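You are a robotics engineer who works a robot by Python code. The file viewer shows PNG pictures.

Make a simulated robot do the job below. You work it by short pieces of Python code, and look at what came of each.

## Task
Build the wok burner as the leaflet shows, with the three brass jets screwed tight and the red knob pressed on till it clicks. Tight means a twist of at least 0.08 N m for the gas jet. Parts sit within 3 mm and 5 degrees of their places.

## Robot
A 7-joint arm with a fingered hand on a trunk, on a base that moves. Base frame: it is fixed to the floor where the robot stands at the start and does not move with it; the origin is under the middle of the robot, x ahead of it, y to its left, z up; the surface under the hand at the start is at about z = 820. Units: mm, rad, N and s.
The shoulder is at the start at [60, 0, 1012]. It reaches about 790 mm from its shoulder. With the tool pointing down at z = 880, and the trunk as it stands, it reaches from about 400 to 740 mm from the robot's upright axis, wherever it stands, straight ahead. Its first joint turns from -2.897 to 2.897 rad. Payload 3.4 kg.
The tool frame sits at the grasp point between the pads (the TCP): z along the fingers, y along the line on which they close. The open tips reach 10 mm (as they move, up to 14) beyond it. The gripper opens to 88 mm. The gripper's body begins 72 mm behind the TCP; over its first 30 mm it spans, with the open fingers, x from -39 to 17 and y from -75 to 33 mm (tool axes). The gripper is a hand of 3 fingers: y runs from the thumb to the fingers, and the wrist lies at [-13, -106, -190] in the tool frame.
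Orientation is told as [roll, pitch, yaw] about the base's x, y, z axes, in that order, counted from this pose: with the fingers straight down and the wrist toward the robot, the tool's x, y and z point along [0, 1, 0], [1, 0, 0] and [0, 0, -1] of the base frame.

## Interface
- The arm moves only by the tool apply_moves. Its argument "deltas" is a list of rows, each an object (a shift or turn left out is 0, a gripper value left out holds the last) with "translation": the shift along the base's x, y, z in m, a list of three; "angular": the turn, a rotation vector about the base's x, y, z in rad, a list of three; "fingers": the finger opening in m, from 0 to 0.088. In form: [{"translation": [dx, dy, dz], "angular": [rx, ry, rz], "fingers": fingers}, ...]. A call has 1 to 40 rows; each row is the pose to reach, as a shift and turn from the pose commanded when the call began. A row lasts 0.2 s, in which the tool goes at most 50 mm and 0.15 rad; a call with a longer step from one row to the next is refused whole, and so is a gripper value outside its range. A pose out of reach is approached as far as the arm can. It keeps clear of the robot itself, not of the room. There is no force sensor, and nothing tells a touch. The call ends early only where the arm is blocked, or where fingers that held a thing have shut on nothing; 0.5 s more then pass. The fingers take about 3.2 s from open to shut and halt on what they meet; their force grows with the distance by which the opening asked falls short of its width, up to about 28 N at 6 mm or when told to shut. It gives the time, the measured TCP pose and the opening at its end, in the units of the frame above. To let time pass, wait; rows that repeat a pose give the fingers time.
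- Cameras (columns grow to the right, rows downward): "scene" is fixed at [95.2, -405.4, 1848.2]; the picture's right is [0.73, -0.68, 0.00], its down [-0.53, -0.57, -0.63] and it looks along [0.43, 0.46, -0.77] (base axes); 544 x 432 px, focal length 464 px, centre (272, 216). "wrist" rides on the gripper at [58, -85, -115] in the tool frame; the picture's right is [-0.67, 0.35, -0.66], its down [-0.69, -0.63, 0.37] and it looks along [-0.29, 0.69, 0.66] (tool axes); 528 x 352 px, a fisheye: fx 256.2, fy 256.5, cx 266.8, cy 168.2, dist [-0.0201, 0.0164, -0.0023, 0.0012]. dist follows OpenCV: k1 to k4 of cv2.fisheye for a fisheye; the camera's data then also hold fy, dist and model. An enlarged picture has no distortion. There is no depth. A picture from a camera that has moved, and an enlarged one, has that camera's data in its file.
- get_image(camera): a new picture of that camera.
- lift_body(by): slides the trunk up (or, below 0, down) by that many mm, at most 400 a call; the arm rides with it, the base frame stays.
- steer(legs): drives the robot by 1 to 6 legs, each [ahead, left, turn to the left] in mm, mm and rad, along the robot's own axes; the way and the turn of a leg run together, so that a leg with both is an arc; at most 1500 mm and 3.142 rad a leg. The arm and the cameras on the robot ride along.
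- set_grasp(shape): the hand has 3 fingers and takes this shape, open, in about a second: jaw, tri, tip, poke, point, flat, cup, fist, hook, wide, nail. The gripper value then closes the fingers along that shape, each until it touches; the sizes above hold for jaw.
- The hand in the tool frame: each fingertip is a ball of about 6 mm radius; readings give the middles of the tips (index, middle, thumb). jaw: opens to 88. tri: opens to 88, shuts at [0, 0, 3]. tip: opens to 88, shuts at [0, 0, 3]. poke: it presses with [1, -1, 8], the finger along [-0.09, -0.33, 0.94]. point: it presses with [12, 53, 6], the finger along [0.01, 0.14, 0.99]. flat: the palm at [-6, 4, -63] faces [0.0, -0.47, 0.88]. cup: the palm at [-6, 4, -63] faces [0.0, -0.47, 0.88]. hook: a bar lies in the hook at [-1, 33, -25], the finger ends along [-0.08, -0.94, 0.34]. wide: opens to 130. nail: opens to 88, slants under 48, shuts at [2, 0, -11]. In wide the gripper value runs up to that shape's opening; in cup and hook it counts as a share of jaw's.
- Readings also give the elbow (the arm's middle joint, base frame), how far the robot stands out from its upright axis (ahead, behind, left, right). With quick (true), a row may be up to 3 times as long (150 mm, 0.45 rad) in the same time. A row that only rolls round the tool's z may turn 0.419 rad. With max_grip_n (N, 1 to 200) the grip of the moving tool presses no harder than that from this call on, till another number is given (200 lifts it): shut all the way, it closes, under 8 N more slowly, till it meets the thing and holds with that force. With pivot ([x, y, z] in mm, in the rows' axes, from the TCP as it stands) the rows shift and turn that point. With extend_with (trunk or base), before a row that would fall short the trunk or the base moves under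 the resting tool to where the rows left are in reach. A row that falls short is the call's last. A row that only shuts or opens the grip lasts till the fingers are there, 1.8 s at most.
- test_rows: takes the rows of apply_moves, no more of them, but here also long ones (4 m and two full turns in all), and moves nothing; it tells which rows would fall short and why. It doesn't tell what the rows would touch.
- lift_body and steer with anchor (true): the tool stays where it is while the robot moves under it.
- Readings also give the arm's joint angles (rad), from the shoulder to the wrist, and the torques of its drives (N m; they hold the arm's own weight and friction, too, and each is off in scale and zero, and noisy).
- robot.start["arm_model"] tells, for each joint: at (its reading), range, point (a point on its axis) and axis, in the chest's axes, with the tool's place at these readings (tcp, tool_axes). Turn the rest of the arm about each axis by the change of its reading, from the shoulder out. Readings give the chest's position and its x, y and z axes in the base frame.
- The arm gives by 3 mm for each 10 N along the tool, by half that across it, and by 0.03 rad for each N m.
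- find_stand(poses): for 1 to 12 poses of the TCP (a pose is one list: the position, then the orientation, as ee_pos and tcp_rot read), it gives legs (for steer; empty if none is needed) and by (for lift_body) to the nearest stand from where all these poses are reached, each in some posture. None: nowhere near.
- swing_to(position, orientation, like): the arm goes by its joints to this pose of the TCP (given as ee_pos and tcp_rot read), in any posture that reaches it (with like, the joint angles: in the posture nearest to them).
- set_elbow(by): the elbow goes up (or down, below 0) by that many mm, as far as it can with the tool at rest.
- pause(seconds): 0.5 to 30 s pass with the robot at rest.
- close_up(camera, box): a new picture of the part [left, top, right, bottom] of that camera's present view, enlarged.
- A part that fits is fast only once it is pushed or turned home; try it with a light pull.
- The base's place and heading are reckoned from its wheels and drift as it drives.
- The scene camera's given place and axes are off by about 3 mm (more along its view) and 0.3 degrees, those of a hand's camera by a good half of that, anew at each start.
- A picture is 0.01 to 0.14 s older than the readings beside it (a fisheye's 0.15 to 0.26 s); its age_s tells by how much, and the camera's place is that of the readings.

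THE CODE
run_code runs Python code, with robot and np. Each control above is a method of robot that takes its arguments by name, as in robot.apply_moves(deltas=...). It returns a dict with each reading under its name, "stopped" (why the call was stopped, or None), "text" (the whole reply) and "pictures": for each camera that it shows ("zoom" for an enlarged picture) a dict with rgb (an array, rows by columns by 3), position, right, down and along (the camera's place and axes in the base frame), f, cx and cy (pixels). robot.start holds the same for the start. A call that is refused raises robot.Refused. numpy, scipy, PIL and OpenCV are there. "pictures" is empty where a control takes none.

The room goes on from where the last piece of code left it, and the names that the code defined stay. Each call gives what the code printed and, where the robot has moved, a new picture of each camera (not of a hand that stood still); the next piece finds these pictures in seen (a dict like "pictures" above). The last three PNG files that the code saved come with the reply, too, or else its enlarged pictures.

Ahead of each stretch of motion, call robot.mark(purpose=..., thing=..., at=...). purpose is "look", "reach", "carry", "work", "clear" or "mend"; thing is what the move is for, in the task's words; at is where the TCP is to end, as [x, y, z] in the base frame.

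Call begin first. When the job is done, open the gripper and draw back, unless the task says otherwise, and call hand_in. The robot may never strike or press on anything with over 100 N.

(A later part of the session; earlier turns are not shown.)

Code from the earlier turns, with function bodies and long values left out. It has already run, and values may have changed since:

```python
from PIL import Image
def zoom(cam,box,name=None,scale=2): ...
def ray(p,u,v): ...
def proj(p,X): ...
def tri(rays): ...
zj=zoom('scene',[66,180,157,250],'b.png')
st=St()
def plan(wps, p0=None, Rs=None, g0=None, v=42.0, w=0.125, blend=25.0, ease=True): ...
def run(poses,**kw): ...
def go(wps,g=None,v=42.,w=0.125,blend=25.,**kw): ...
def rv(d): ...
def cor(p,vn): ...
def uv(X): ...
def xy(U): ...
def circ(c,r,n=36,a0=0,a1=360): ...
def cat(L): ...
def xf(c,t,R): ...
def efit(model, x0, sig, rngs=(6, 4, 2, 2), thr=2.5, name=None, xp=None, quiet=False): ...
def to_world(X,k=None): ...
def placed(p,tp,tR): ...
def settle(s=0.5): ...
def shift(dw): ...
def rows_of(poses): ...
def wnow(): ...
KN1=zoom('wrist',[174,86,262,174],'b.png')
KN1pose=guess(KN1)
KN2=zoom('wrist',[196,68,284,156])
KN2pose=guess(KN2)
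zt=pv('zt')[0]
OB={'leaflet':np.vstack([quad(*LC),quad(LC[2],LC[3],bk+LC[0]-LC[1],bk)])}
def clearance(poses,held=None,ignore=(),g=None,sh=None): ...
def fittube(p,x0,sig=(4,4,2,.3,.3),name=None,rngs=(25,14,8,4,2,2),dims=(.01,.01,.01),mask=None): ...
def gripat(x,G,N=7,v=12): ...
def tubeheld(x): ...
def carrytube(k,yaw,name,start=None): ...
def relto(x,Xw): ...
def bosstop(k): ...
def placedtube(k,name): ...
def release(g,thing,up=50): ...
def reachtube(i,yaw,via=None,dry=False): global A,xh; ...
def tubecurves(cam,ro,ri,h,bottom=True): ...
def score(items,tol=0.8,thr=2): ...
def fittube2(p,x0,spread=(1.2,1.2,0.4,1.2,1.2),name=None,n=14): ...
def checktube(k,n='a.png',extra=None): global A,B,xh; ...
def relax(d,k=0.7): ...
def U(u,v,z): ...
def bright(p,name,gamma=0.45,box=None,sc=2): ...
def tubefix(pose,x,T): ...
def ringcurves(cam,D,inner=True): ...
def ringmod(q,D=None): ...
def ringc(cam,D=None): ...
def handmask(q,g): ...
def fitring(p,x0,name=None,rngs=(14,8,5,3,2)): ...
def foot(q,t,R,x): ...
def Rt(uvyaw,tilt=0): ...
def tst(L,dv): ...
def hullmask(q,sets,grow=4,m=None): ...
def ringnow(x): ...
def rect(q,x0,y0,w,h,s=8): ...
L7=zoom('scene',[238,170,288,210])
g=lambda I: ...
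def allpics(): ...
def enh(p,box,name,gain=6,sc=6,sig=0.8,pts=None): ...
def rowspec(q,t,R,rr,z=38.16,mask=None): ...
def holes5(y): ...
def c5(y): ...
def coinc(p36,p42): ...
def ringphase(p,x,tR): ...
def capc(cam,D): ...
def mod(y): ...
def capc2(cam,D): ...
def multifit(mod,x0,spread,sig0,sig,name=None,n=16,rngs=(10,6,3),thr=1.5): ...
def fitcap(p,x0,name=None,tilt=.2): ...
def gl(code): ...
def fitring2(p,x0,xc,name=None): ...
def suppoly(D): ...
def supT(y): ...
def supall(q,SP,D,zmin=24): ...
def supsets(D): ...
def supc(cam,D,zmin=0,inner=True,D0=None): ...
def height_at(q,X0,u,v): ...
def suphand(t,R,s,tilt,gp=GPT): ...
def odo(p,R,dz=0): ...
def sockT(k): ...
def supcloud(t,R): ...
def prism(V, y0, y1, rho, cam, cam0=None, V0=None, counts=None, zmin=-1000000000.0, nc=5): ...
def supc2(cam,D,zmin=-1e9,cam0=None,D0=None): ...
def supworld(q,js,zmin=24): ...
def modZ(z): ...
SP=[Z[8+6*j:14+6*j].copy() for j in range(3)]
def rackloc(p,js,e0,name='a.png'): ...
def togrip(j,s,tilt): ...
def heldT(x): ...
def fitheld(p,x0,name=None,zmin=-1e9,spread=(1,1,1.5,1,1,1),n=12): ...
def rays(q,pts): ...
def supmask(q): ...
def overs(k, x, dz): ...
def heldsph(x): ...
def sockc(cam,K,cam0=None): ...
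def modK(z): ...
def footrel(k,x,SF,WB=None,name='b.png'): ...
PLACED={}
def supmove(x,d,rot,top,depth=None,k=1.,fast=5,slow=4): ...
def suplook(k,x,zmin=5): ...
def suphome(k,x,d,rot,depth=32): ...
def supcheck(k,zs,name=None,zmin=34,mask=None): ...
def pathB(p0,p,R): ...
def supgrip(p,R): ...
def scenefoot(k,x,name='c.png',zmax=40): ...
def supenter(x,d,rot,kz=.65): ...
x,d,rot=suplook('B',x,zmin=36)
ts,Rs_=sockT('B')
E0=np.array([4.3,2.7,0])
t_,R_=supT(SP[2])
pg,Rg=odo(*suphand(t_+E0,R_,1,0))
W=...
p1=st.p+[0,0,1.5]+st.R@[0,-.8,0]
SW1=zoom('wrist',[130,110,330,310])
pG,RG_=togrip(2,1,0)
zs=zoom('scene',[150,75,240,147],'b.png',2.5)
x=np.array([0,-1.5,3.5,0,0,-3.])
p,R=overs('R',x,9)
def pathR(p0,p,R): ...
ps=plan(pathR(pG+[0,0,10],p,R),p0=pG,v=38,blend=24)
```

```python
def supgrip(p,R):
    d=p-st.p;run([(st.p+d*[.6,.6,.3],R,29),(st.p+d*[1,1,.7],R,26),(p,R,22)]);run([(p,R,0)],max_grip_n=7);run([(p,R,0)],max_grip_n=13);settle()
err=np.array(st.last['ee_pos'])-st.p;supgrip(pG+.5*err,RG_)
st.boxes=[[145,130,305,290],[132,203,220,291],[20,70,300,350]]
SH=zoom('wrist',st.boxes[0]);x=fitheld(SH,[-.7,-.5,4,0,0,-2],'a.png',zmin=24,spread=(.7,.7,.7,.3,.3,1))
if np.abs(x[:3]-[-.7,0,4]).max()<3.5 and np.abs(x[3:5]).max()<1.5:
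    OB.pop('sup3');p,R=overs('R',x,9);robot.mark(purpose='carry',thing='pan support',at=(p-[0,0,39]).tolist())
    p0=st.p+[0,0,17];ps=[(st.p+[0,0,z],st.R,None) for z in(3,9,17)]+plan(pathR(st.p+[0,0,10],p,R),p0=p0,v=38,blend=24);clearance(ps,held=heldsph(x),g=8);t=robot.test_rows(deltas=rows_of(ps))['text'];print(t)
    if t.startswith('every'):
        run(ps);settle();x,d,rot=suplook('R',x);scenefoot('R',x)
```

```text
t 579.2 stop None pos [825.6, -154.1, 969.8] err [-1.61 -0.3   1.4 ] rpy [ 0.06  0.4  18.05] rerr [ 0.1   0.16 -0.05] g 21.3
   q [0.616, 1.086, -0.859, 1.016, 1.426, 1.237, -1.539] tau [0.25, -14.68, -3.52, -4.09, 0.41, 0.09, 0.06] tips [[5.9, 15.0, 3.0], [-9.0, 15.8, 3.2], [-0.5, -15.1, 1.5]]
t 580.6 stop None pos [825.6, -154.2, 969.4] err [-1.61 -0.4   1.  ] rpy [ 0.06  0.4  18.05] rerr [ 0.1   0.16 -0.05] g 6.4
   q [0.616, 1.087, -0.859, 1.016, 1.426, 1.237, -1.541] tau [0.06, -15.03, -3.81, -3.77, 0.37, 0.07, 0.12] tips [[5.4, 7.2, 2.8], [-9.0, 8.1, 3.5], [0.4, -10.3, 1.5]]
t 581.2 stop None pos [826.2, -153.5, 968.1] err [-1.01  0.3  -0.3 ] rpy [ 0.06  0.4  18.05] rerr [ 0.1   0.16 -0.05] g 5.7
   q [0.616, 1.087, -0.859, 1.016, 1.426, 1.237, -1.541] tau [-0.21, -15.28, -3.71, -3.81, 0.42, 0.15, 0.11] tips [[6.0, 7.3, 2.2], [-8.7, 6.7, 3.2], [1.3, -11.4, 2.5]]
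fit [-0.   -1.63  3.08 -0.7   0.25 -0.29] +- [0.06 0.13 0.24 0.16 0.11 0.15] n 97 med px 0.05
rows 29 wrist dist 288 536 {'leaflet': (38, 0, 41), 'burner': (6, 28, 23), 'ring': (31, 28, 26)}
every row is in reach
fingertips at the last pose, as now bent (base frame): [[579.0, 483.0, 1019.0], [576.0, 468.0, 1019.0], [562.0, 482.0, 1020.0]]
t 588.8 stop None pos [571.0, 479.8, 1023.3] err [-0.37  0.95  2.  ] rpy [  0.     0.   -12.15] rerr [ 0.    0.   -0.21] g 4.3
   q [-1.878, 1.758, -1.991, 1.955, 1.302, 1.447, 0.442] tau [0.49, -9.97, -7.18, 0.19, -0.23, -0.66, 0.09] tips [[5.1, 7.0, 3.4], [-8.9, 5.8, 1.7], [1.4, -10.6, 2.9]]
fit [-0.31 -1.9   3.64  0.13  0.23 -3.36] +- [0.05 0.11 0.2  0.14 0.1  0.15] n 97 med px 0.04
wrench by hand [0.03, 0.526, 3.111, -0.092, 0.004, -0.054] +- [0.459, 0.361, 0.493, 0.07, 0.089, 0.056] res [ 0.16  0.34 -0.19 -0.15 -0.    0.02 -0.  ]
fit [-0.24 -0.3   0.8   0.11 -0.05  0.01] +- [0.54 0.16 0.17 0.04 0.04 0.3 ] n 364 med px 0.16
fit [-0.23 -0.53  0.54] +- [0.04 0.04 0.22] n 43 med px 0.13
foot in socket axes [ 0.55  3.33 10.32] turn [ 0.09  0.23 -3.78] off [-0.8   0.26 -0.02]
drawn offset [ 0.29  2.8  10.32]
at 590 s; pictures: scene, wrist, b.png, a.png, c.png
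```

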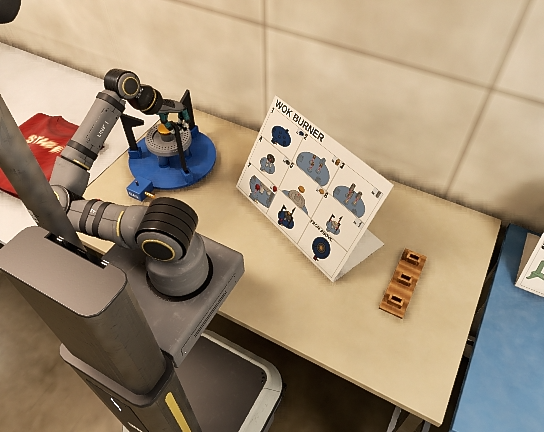

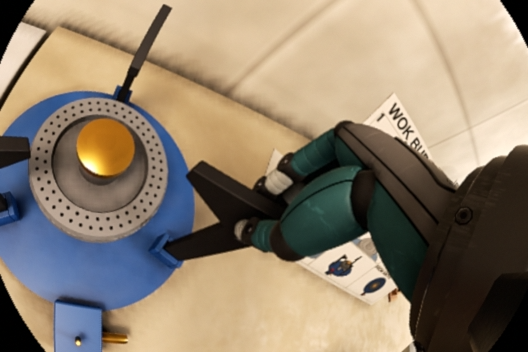

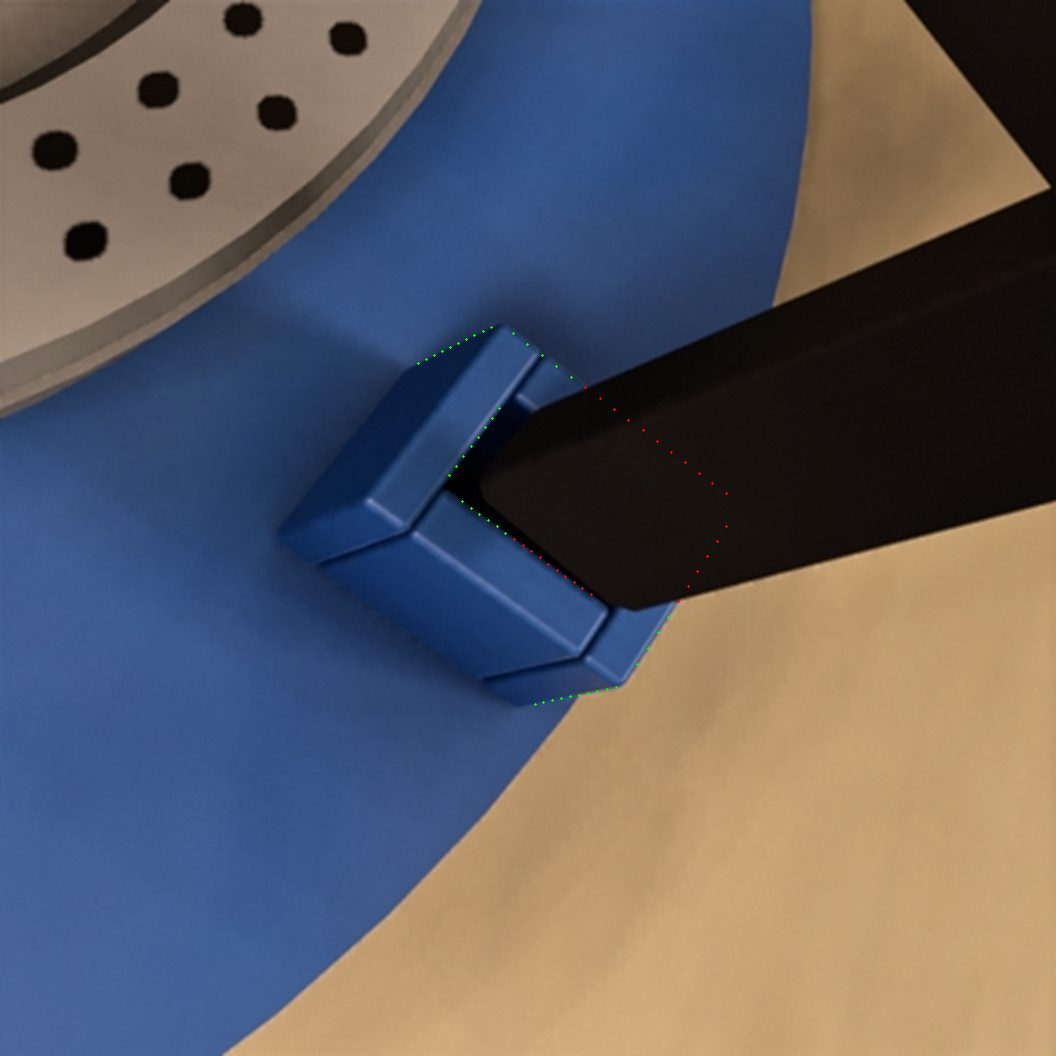

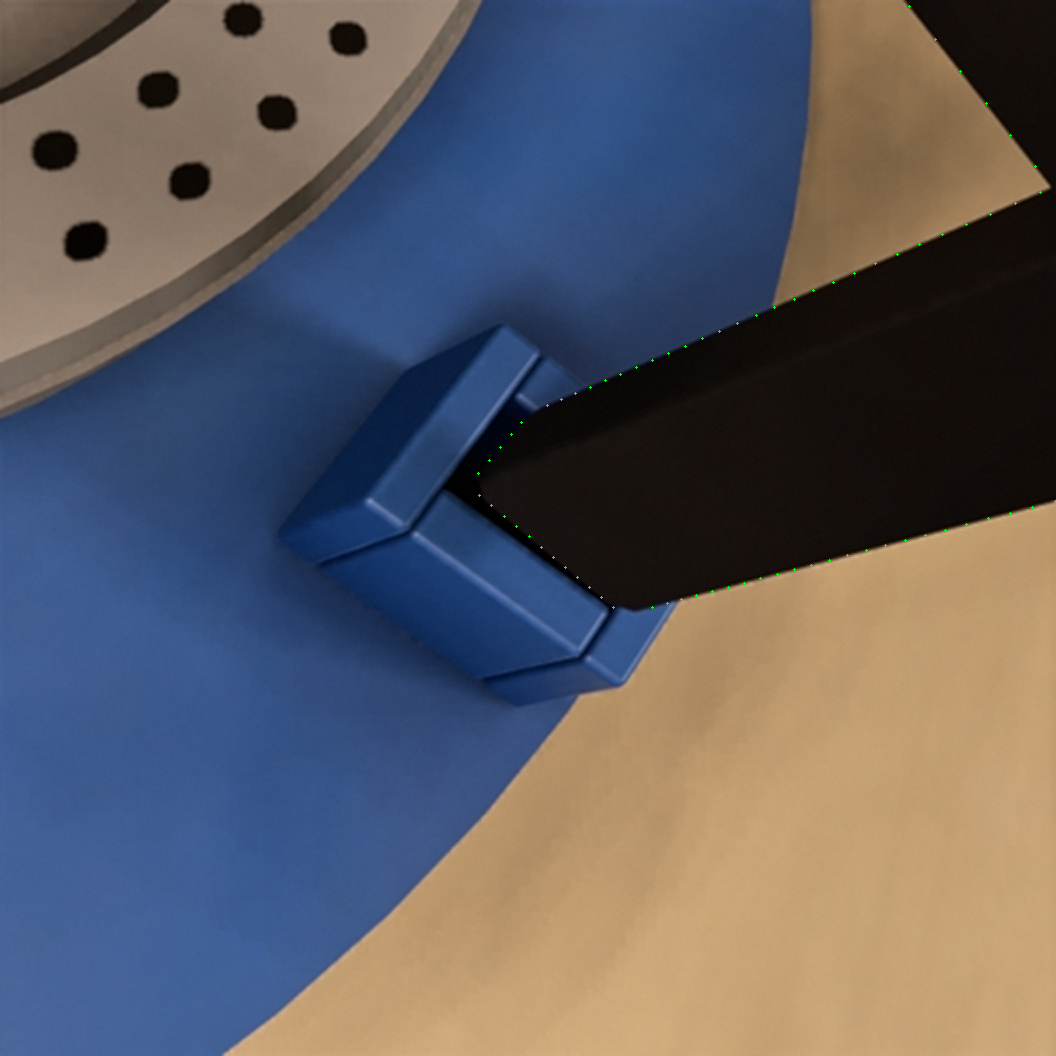

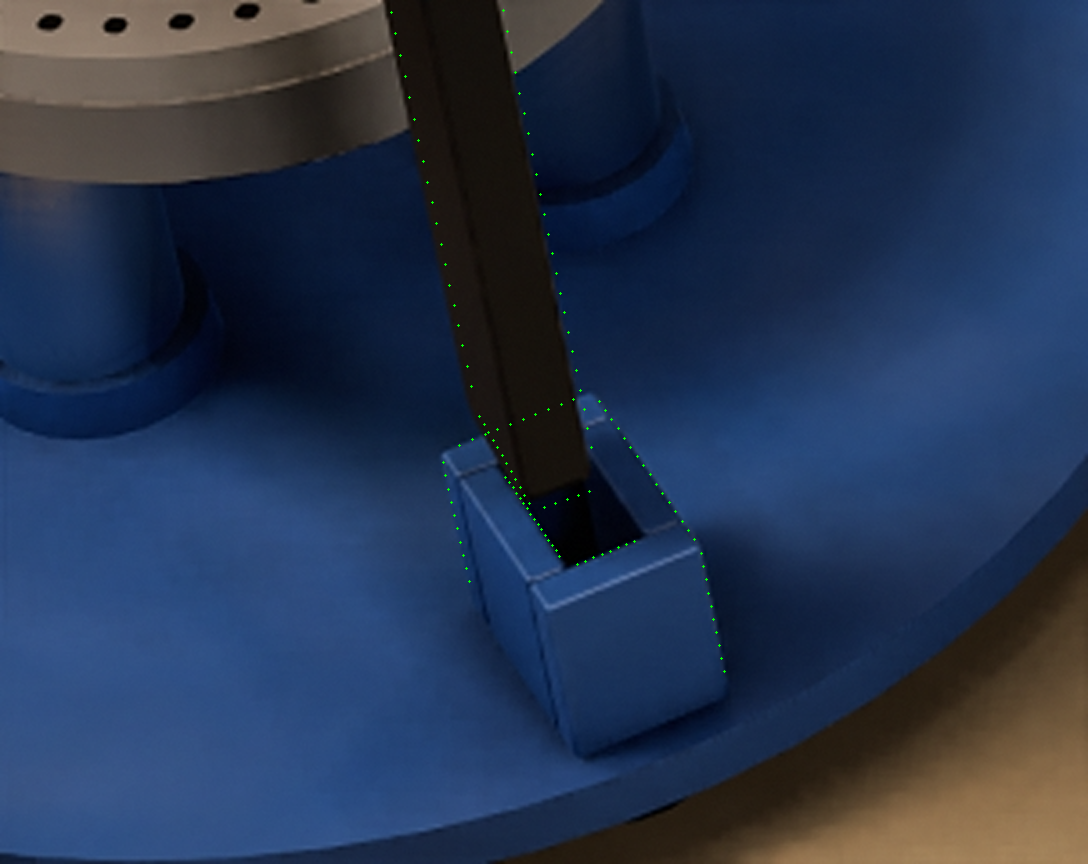

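```python
print('elbow',uv(st.last['elbow']))
supmove(x,d,rot*[0,0,.9],3,fast=4);x,d,rot=suplook('R',x);scenefoot('R',x);print('elbow',uv(st.last['elbow']))
SPN1=zoom('wrist',[45,290,135,352]);SPN1pose=(st.tp.copy(),st.tR.copy())
```

```text
elbow [ 315.56  295.09 1078.  ]
t 590.8 stop None pos [573.3, 478.2, 1016.0] err [-0.89  0.35  2.02] rpy [ 0.    0.06 -8.82] rerr [ 0.01  0.06 -0.3 ] g 4.2
   q [-1.89, 1.756, -1.962, 1.991, 1.347, 1.403, 0.372] tau [0.2, -10.5, -7.25, 0.1, -0.18, -0.64, 0.08] tips [[4.8, 7.0, 3.8], [-9.3, 5.5, 3.0], [1.1, -11.6, 2.1]]
fit [-0.31 -1.89  3.65  0.07  0.12 -3.34] +- [0.05 0.11 0.21 0.14 0.1  0.15] n 97 med px 0.04
wrench by hand [-0.249, 0.513, 3.52, -0.061, -0.003, -0.035] +- [0.466, 0.356, 0.499, 0.07, 0.089, 0.055] res [ 0.11  0.31 -0.17 -0.09  0.    0.02 -0.  ]
fit [ 0.11 -0.3   0.17  0.12  0.02  0.  ] +- [0.55 0.15 0.17 0.05 0.04 0.3 ] n 356 med px 0.14
fit [0.   0.05 0.26] +- [0.05 0.04 0.34] n 47 med px 0.5
foot in socket axes [ 0.42 -0.36  1.86] turn [ 0.28 -0.01 -0.17] off [-0.53  0.24 -1.13]
drawn offset [ 0.43 -0.31  1.86]
elbow [ 309.86  297.3  1075.  ]
at 591 s; pictures: scene, wrist, b.png, a.png, c.png
```

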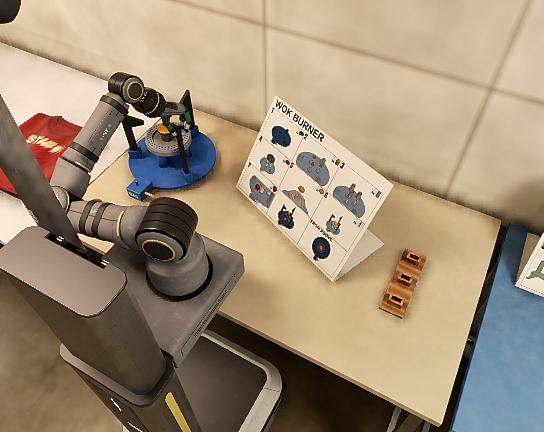

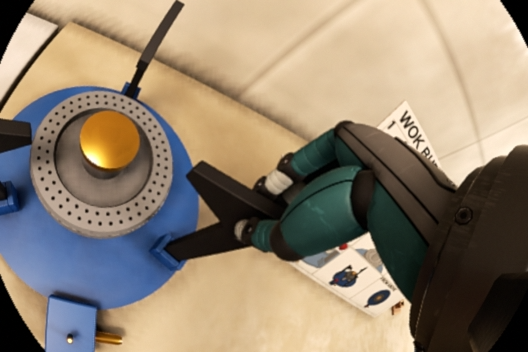

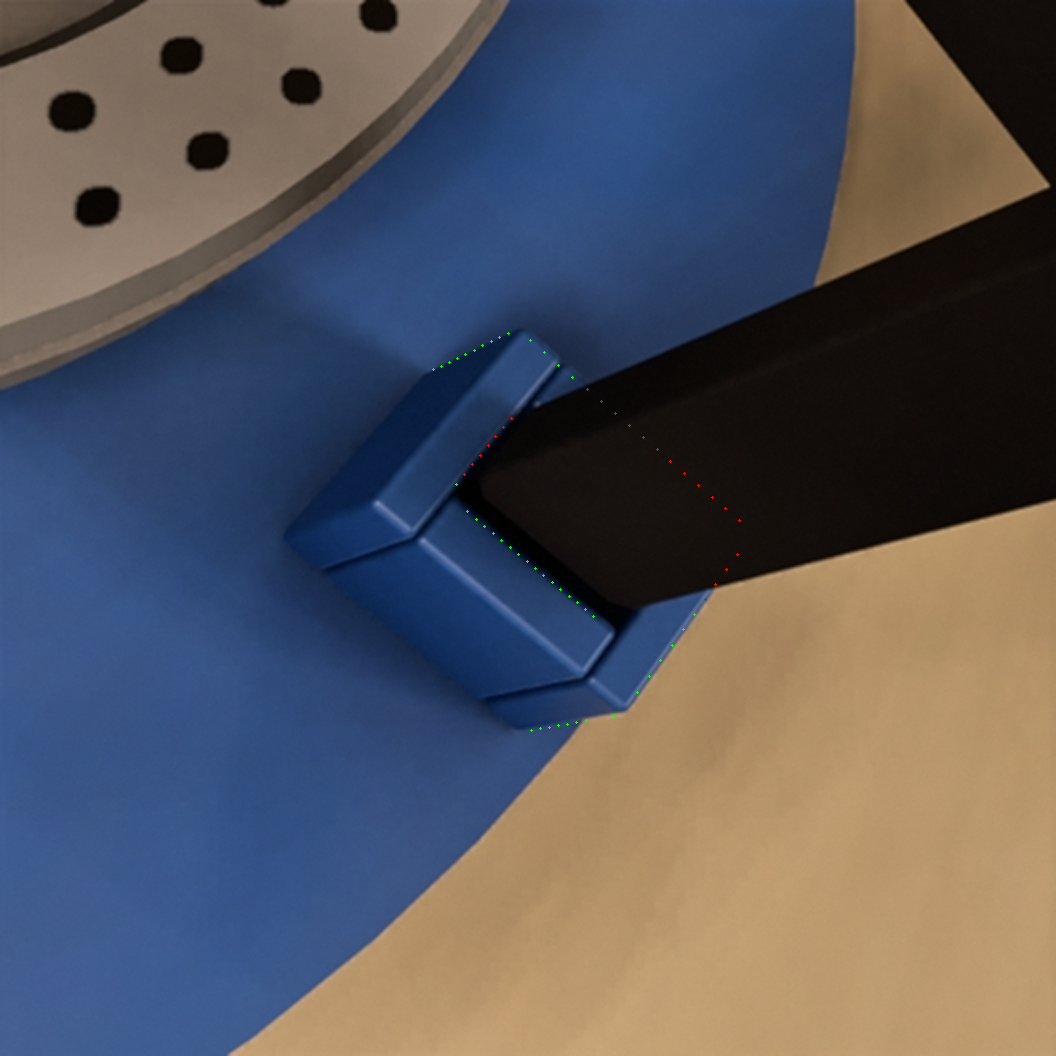

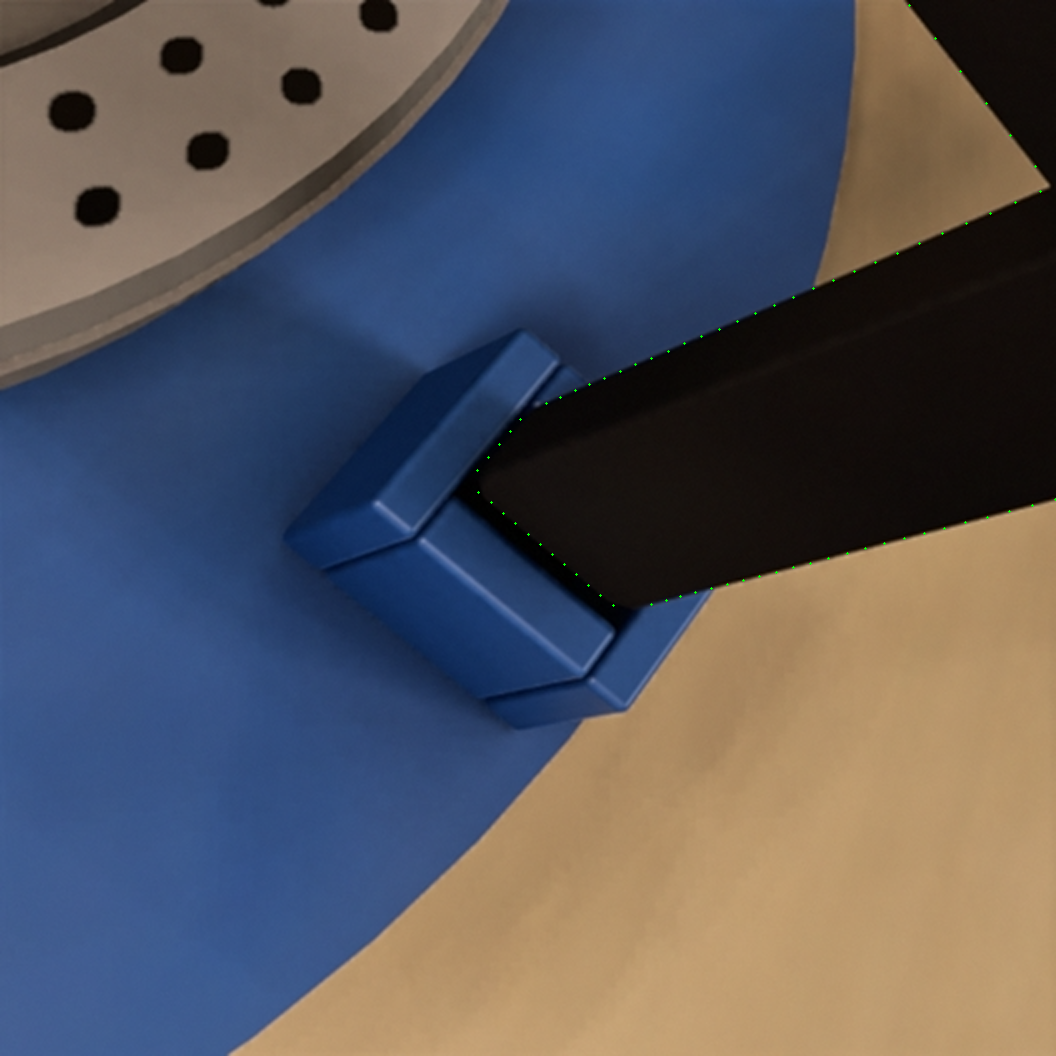

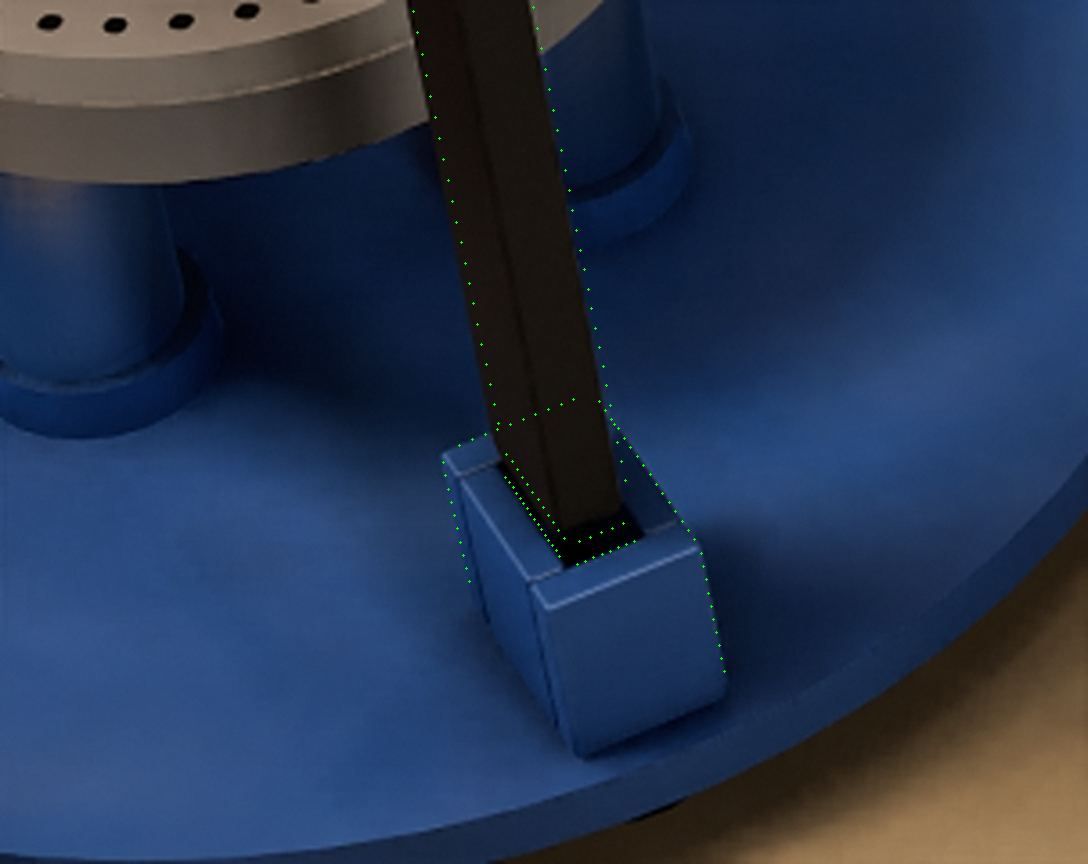

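```python
ts,Rs_=sockT('R');supenter(x,Rs_@[.4,0,2.2],rot*0);x,d,rot=suplook('R',x,zmin=10)
if d[2]<-3.5:
    suphome('R',x,d*[.5,.5,1],rot,31.8);x,d,rot=suplook('R',x,zmin=36);zs=zoom('scene',[135,105,225,177],'c.png',2.5);print('elbow',uv(st.last['elbow']))
```

```text
t 592.6 stop None pos [573.7, 478.2, 1008.2] err [-0.4   0.75  1.92] rpy [ 0.06  0.06 -8.82] rerr [ 0.07  0.05 -0.3 ] g 4.2
   q [-1.902, 1.768, -1.941, 2.005, 1.36, 1.389, 0.377] tau [-0.3, -9.45, -7.28, 0.19, -0.21, -0.67, 0.15] tips [[4.8, 7.0, 3.8], [-9.3, 5.5, 3.0], [1.1, -11.6, 2.1]]
fit [-0.3  -1.9   3.63  0.16 -0.01 -3.32] +- [0.05 0.11 0.21 0.14 0.1  0.15] n 97 med px 0.05
wrench by hand [-0.209, 0.262, 3.577, -0.046, 0.013, -0.024] +- [0.468, 0.356, 0.501, 0.071, 0.089, 0.055] res [ 0.13  0.23 -0.14 -0.09  0.    0.02 -0.  ]
fit [-0.42 -0.05 -0.    0.14  0.01  0.01] +- [0.55 0.14 0.16 0.04 0.04 0.3 ] n 352 med px 0.14
fit [-0.3  -0.61  0.59] +- [0.04 0.07 0.25] n 30 med px 0.12
foot in socket axes [ 0.37  0.79 -5.82] turn [ 0.36 -0.13 -0.44] off [-0.86  0.06 -1.14]
t 594.6 stop None pos [573.6, 478.0, 982.1] err [-0.15  0.37  1.8 ] rpy [ 0.11  0.   -8.37] rerr [ 0.11 -0.02 -0.15] g 4.2
   q [-1.946, 1.751, -1.85, 2.03, 1.367, 1.302, 0.398] tau [-0.22, -9.06, -5.63, 0.12, -0.18, -0.14, 0.12] tips [[4.8, 7.0, 3.8], [-9.3, 5.5, 3.0], [1.1, -11.6, 2.1]]
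fit [-0.25 -1.88  3.03 -0.06  0.08 -3.43] +- [0.06 0.12 0.23 0.17 0.12 0.17] n 91 med px 0.06
wrench by hand [-0.204, 0.192, -2.052, -0.09, 0.002, -0.025] +- [0.479, 0.355, 0.504, 0.072, 0.089, 0.056] res [ 0.07  0.2  -0.09 -0.14 -0.01  0.01  0.  ]
fit [-0.65 -0.73  0.96  0.16  0.05  0.02] +- [0.55 0.13 0.15 0.04 0.04 0.3 ] n 327 med px 0.12
fit [-0.36 -0.7   0.41] +- [0.05 0.1  0.37] n 30 med px 0.12
foot in socket axes [  0.18   0.17 -29.72] turn [ 0.05 -0.04  0.13] off [-0.62 -0.17  0.35]
elbow [ 301.36  290.12 1072.9 ]
at 595 s; pictures: scene, wrist, b.png, a.png, c.png
```

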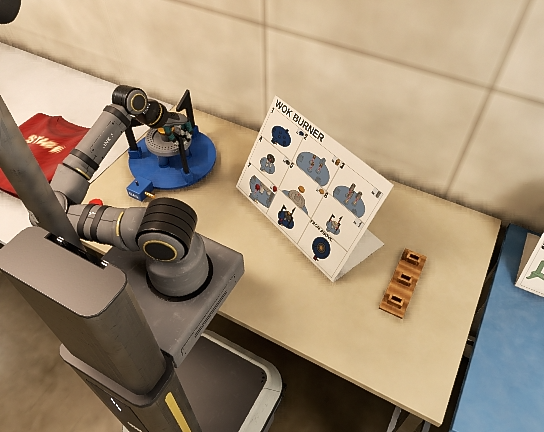

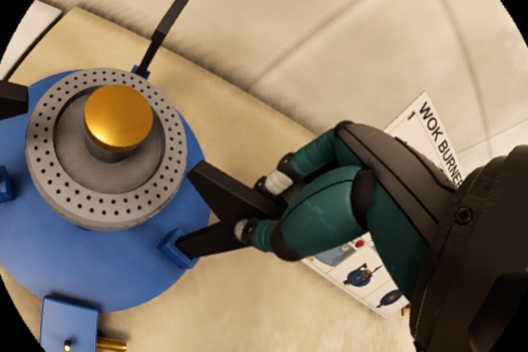

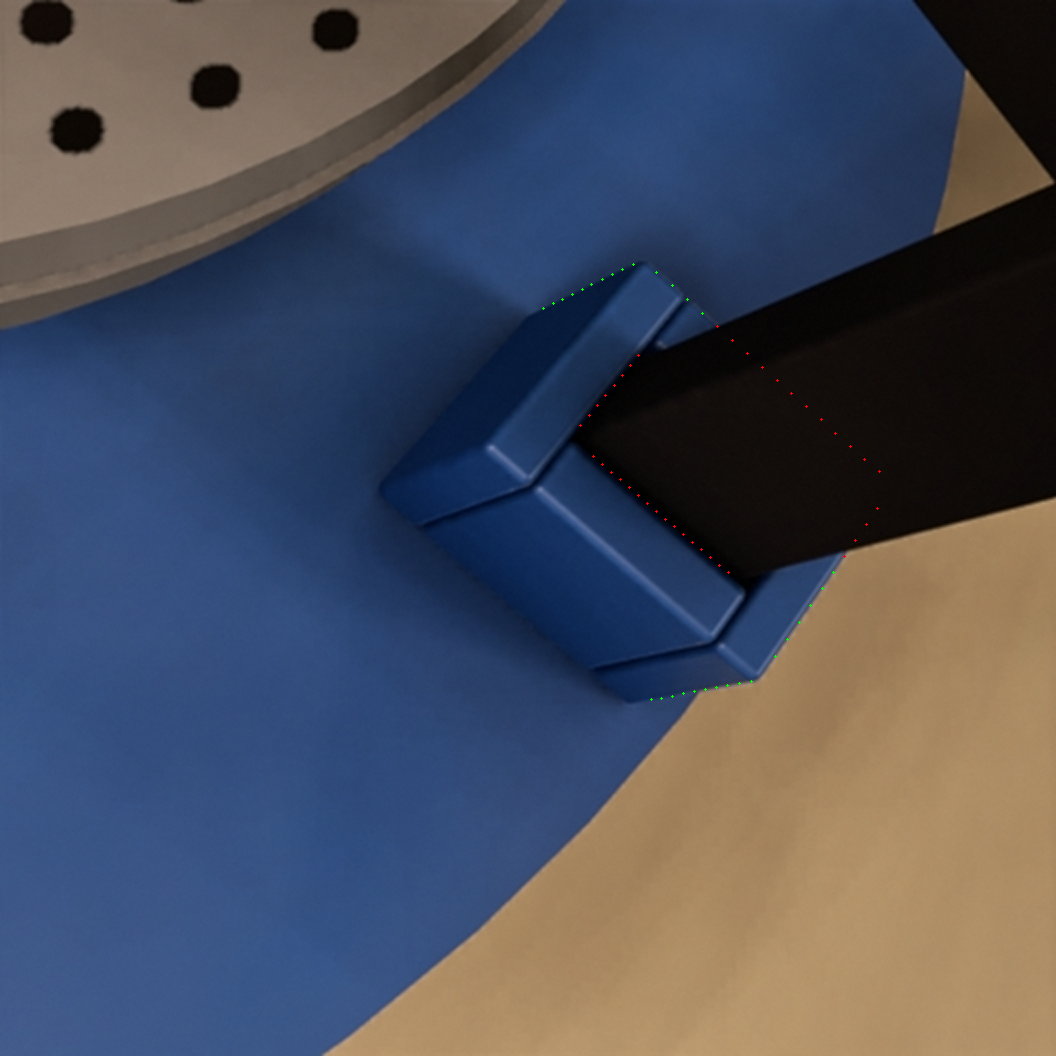

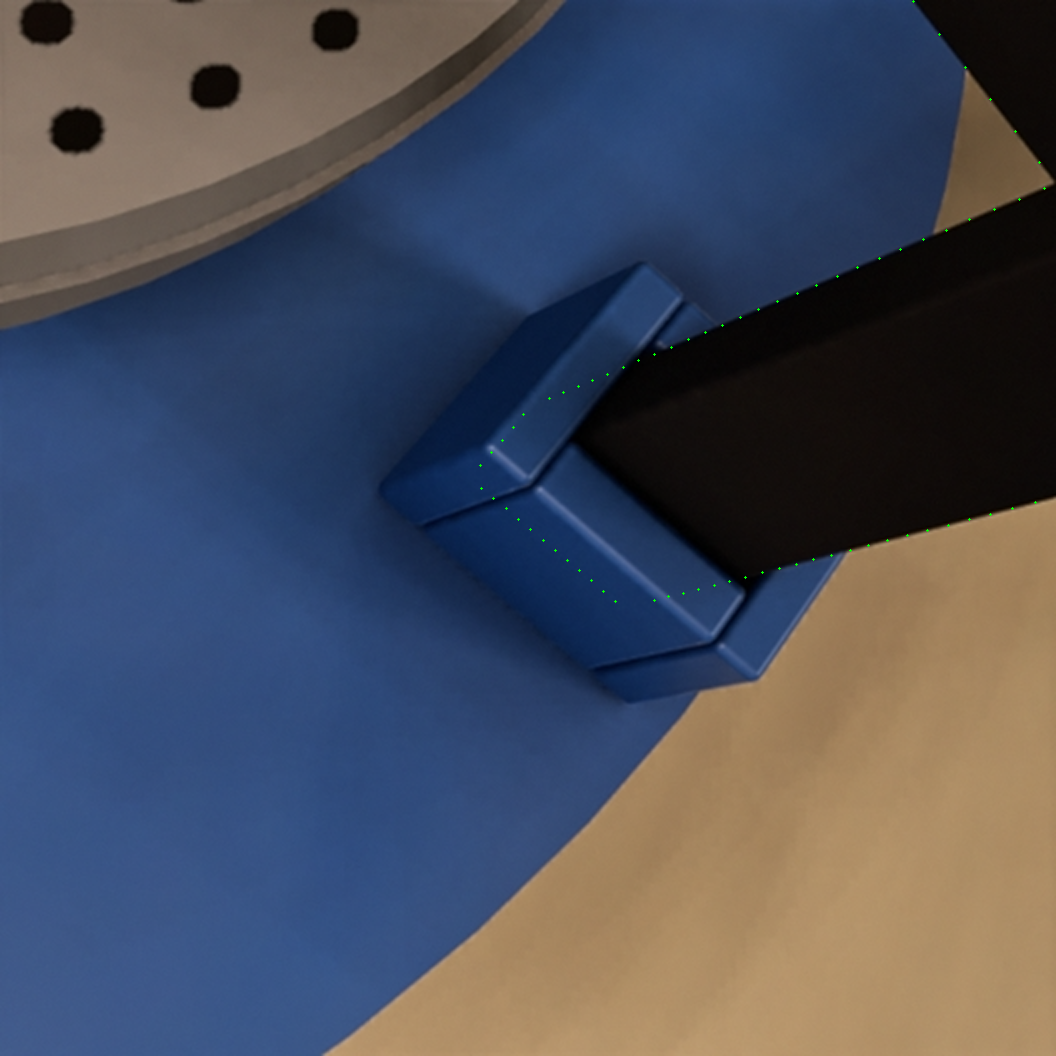

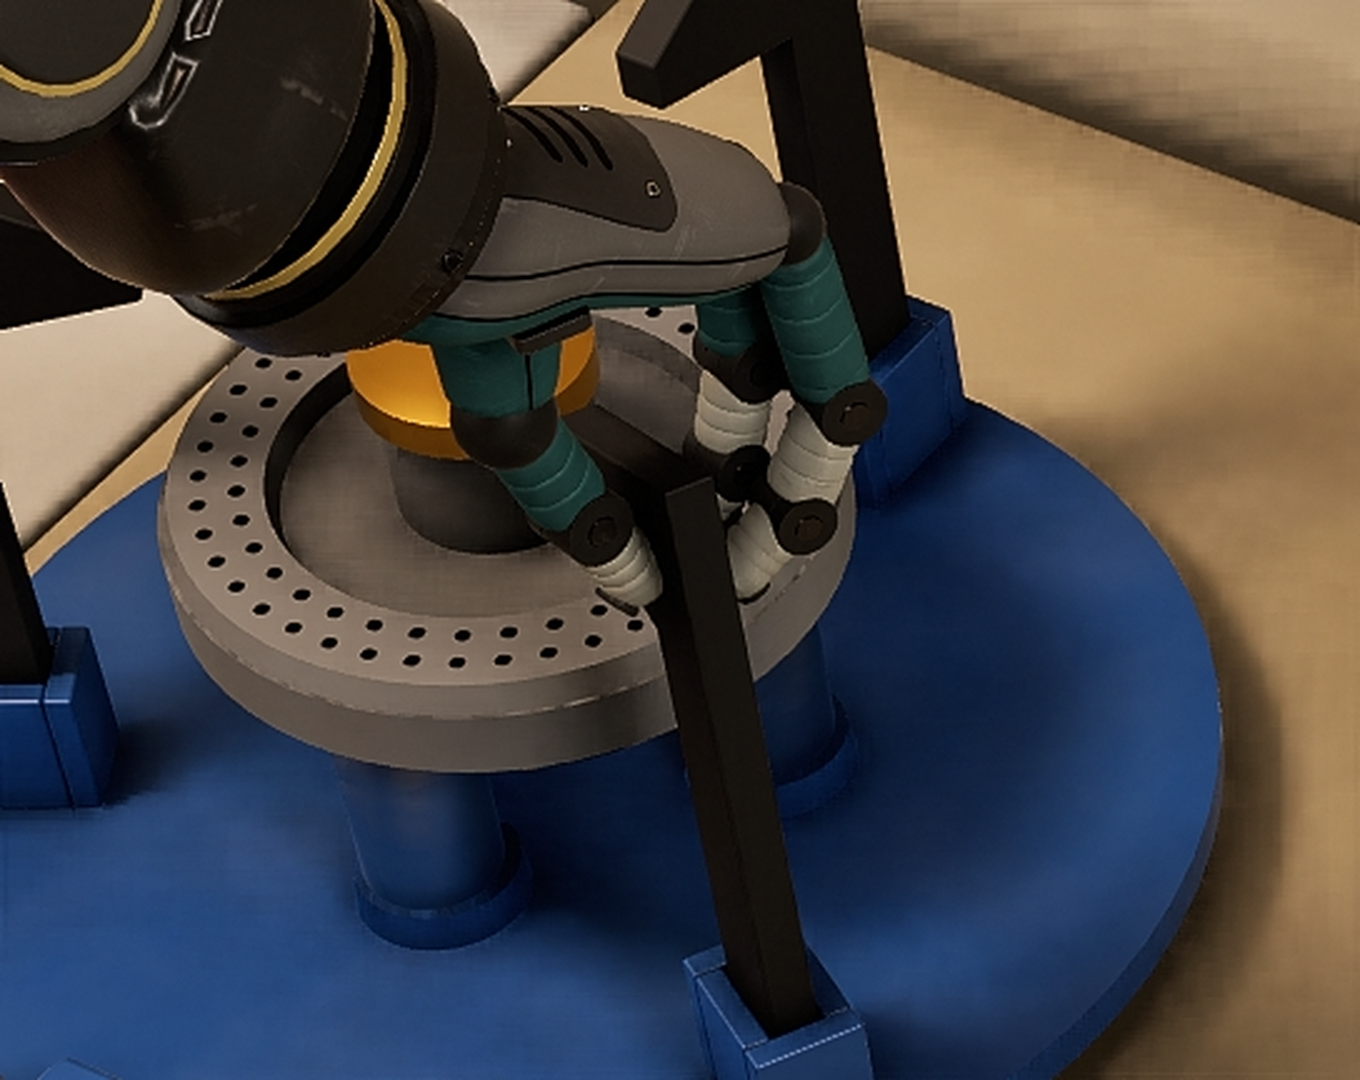

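```python
ts,Rs_=sockT('R');PLACED['R']=(ts-[0,0,30],Rs_);OB['supR']=supcloud(*PLACED['R'])
KN=np.array([311,573,zt]);KV=[placed(KN1,*KN1pose),placed(KN2,*KN2pose),cor(zj,'s0')];ims=[]
for q in KV:
    a=proj(q,KN+[0,0,15]);D_=np.linalg.norm(KN-q['position']);print(a,q['f'],D_,uv(q['position']));h_=int(45*q['f']/D_)
    ims.append(np.asarray(Image.fromarray(np.asarray(q['rgb']).astype(np.uint8)).crop((int(a[0])-h_,int(a[1])-h_,int(a[0])+h_,int(a[1])+h_)).resize((520,520),Image.BICUBIC)))
Image.fromarray(np.hstack(ims)).save('a.png');bright(SPN1,'b.png',.7)
Image.fromarray(g(rect(cor(L7,'s0'),55,238,42,52,22))).save('c.png')
```

```text
[285.19 299.23] 1403.1 208.80201316145212 [351.09 503.76 975.04]
[281.77 305.37] 1397.4 185.6298332034432 [353.65 503.72 945.1 ]
[179.86 163.62] 2775.0 1430.4931438731792 [ -33.91 -411.65 1843.57]
at 595 s; pictures: a.png, b.png, c.png
```

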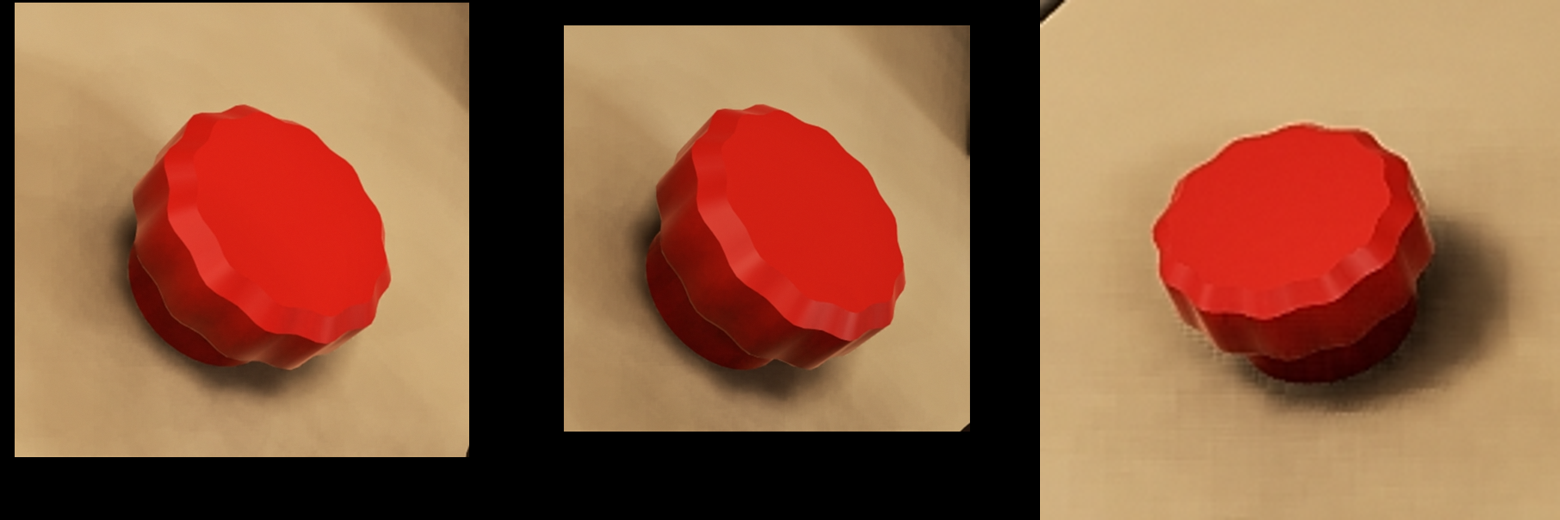

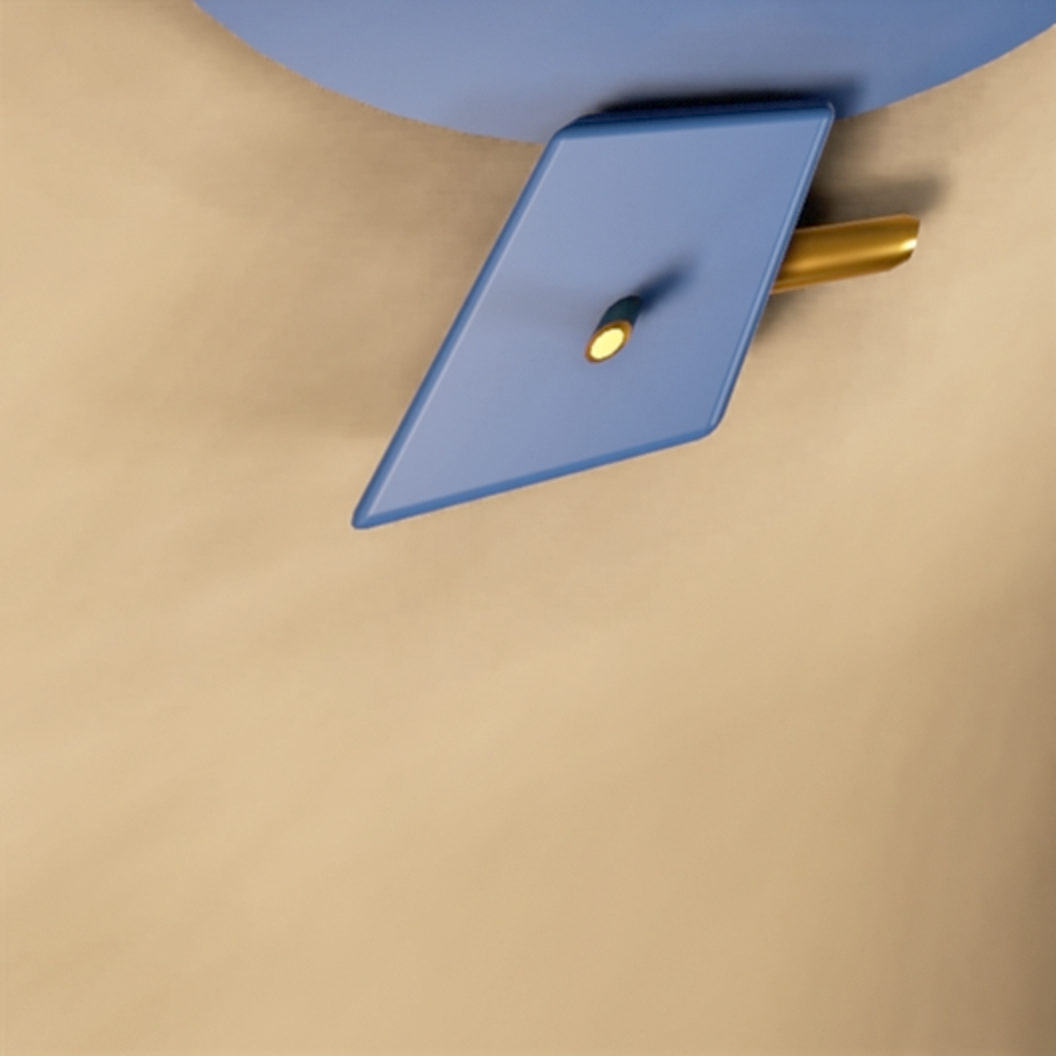

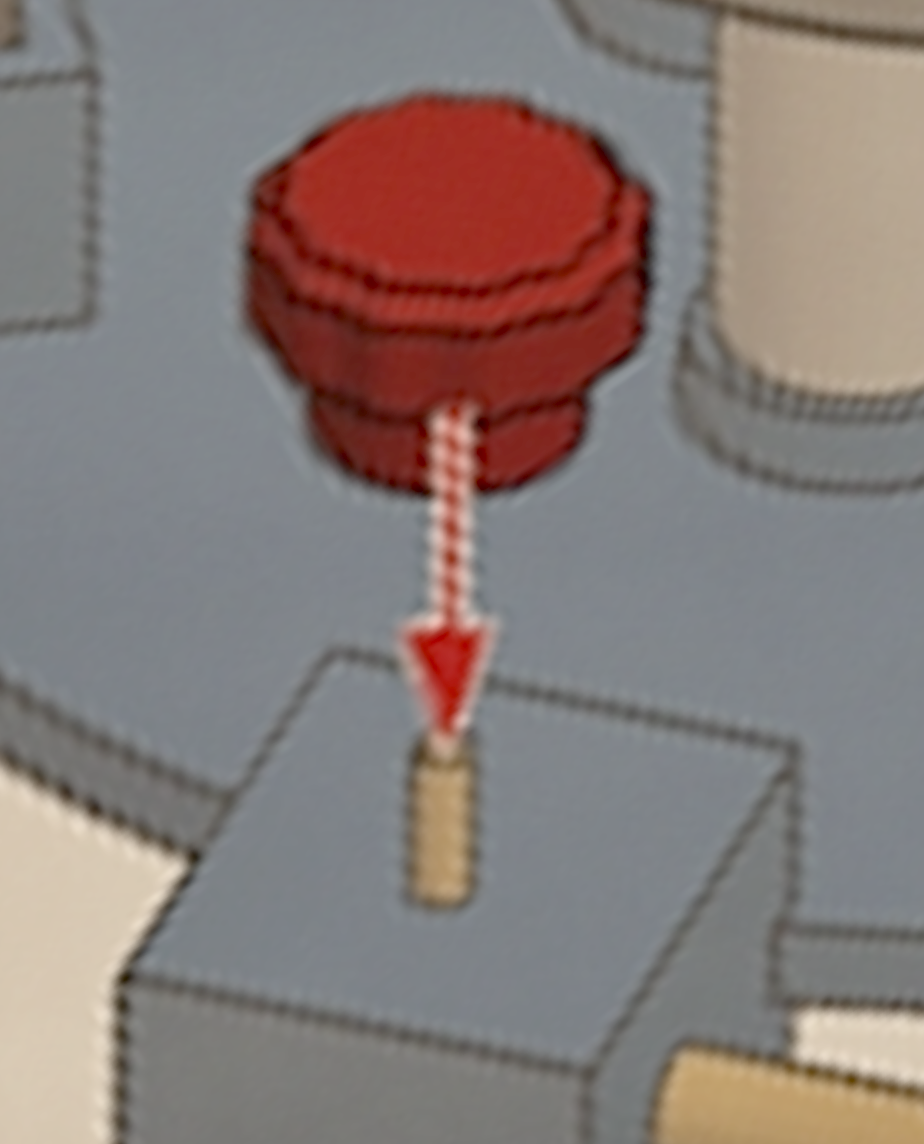

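```python
def lobed(r,z,amp,a0,a1,n,N=12):
    a=np.radians(np.linspace(a0,a1,n));rr=r*(1+amp*np.cos(N*a));dr=-r*amp*N*np.sin(N*a);T=np.c_[dr*np.cos(a)-rr*np.sin(a),dr*np.sin(a)+rr*np.cos(a),0*a]
    return np.c_[rr*np.cos(a),rr*np.sin(a),z+0*a],T/np.linalg.norm(T,axis=1)[:,None]
def knobc(a,K,N=12):
    rt,z_t,rs,z_s,rb,z_b,rn,amp=K;amp=amp/100
    return cat([lobed(rt,z_t,amp,a,a+357,110,N),lobed(rs,z_s,amp,a-105,a+105,70,N),lobed(rb,z_b,amp,a-65,a+65,44,N),circ([0,0,0],rn,26,a-55,a+55)])
K0=np.array([16.7,27,19.7,24,19.7,13,14,3.]);AZ=[np.degrees(np.arctan2(*(q['position']-KN)[1::-1])) for q in KV]
def modN(z,N=12): return [(q,*xf(knobc(az-z[2],z[3:11],N),np.array([z[0],z[1],zt])+(z[11+3*i:14+3*i] if i<2 else 0),rv([0,0,z[2]]))) for i,(q,az) in enumerate(zip(KV,AZ))]
top=tri([ray(KV[2],*(proj(KV[2],KN+[0,0,15])+(np.array([1280-1040,208])-260)*87/260)),ray(KV[0],*(proj(KV[0],KN+[0,0,15])+(np.array([290,213])-260)*302/260))]);print(top)
C_=[]
for N in(10,12):
    for ph in np.arange(0,360/N,6):
        z=efit(lambda z:modN(z,N),np.r_[top[0][:2],ph,K0,np.zeros(6)],[3,3,10,1,1,1,1,1,2,1,.05]+[1.5,1.5,.7]*2,rngs=(14,8,4,2),thr=1.2,quiet=True);C_.append((score(modN(z,N),thr=1.2),N,z))
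print([(round(a),N) for a,N,_ in C_]);_,NL,z=max(C_,key=lambda c:c[0])
zN=efit(lambda z:modN(z,NL),z,[3,3,10,1,1,1,1,1,2,1,2]+[1.5,1.5,.5]*2,rngs=(4,3,2),thr=1.2,name=['a.png','b.png',None],xp=np.r_[z[:11],np.zeros(6)]);KD_=zN[3:11];KN=np.array([zN[0],zN[1],zt]);KPH=zN[2];print(NL,uv(KN))
```

```text
(array([312.17, 575.14, 843.61]), [np.float64(0.310411627760148), np.float64(0.3104116277601375)])
[(363, 10), (360, 10), (363, 10), (371, 10), (359, 10), (362, 10), (675, 12), (675, 12), (675, 12), (675, 12), (675, 12)]
fit [311.4  574.05  -7.17  17.02  27.07  20.03  24.03  19.33  12.75  13.97   2.72   0.73   0.82  -0.31   0.67   0.99  -0.71] +- [0.04 0.09 0.07 0.02 0.09 0.03 0.09 0.06 0.11 0.07 0.04 0.18 0.1  0.21 0.18 0.1  0.18] n 747 med px 0.13
12 [476.65 446.44 818.12]
at 595 s; pictures: a.png, b.png
```

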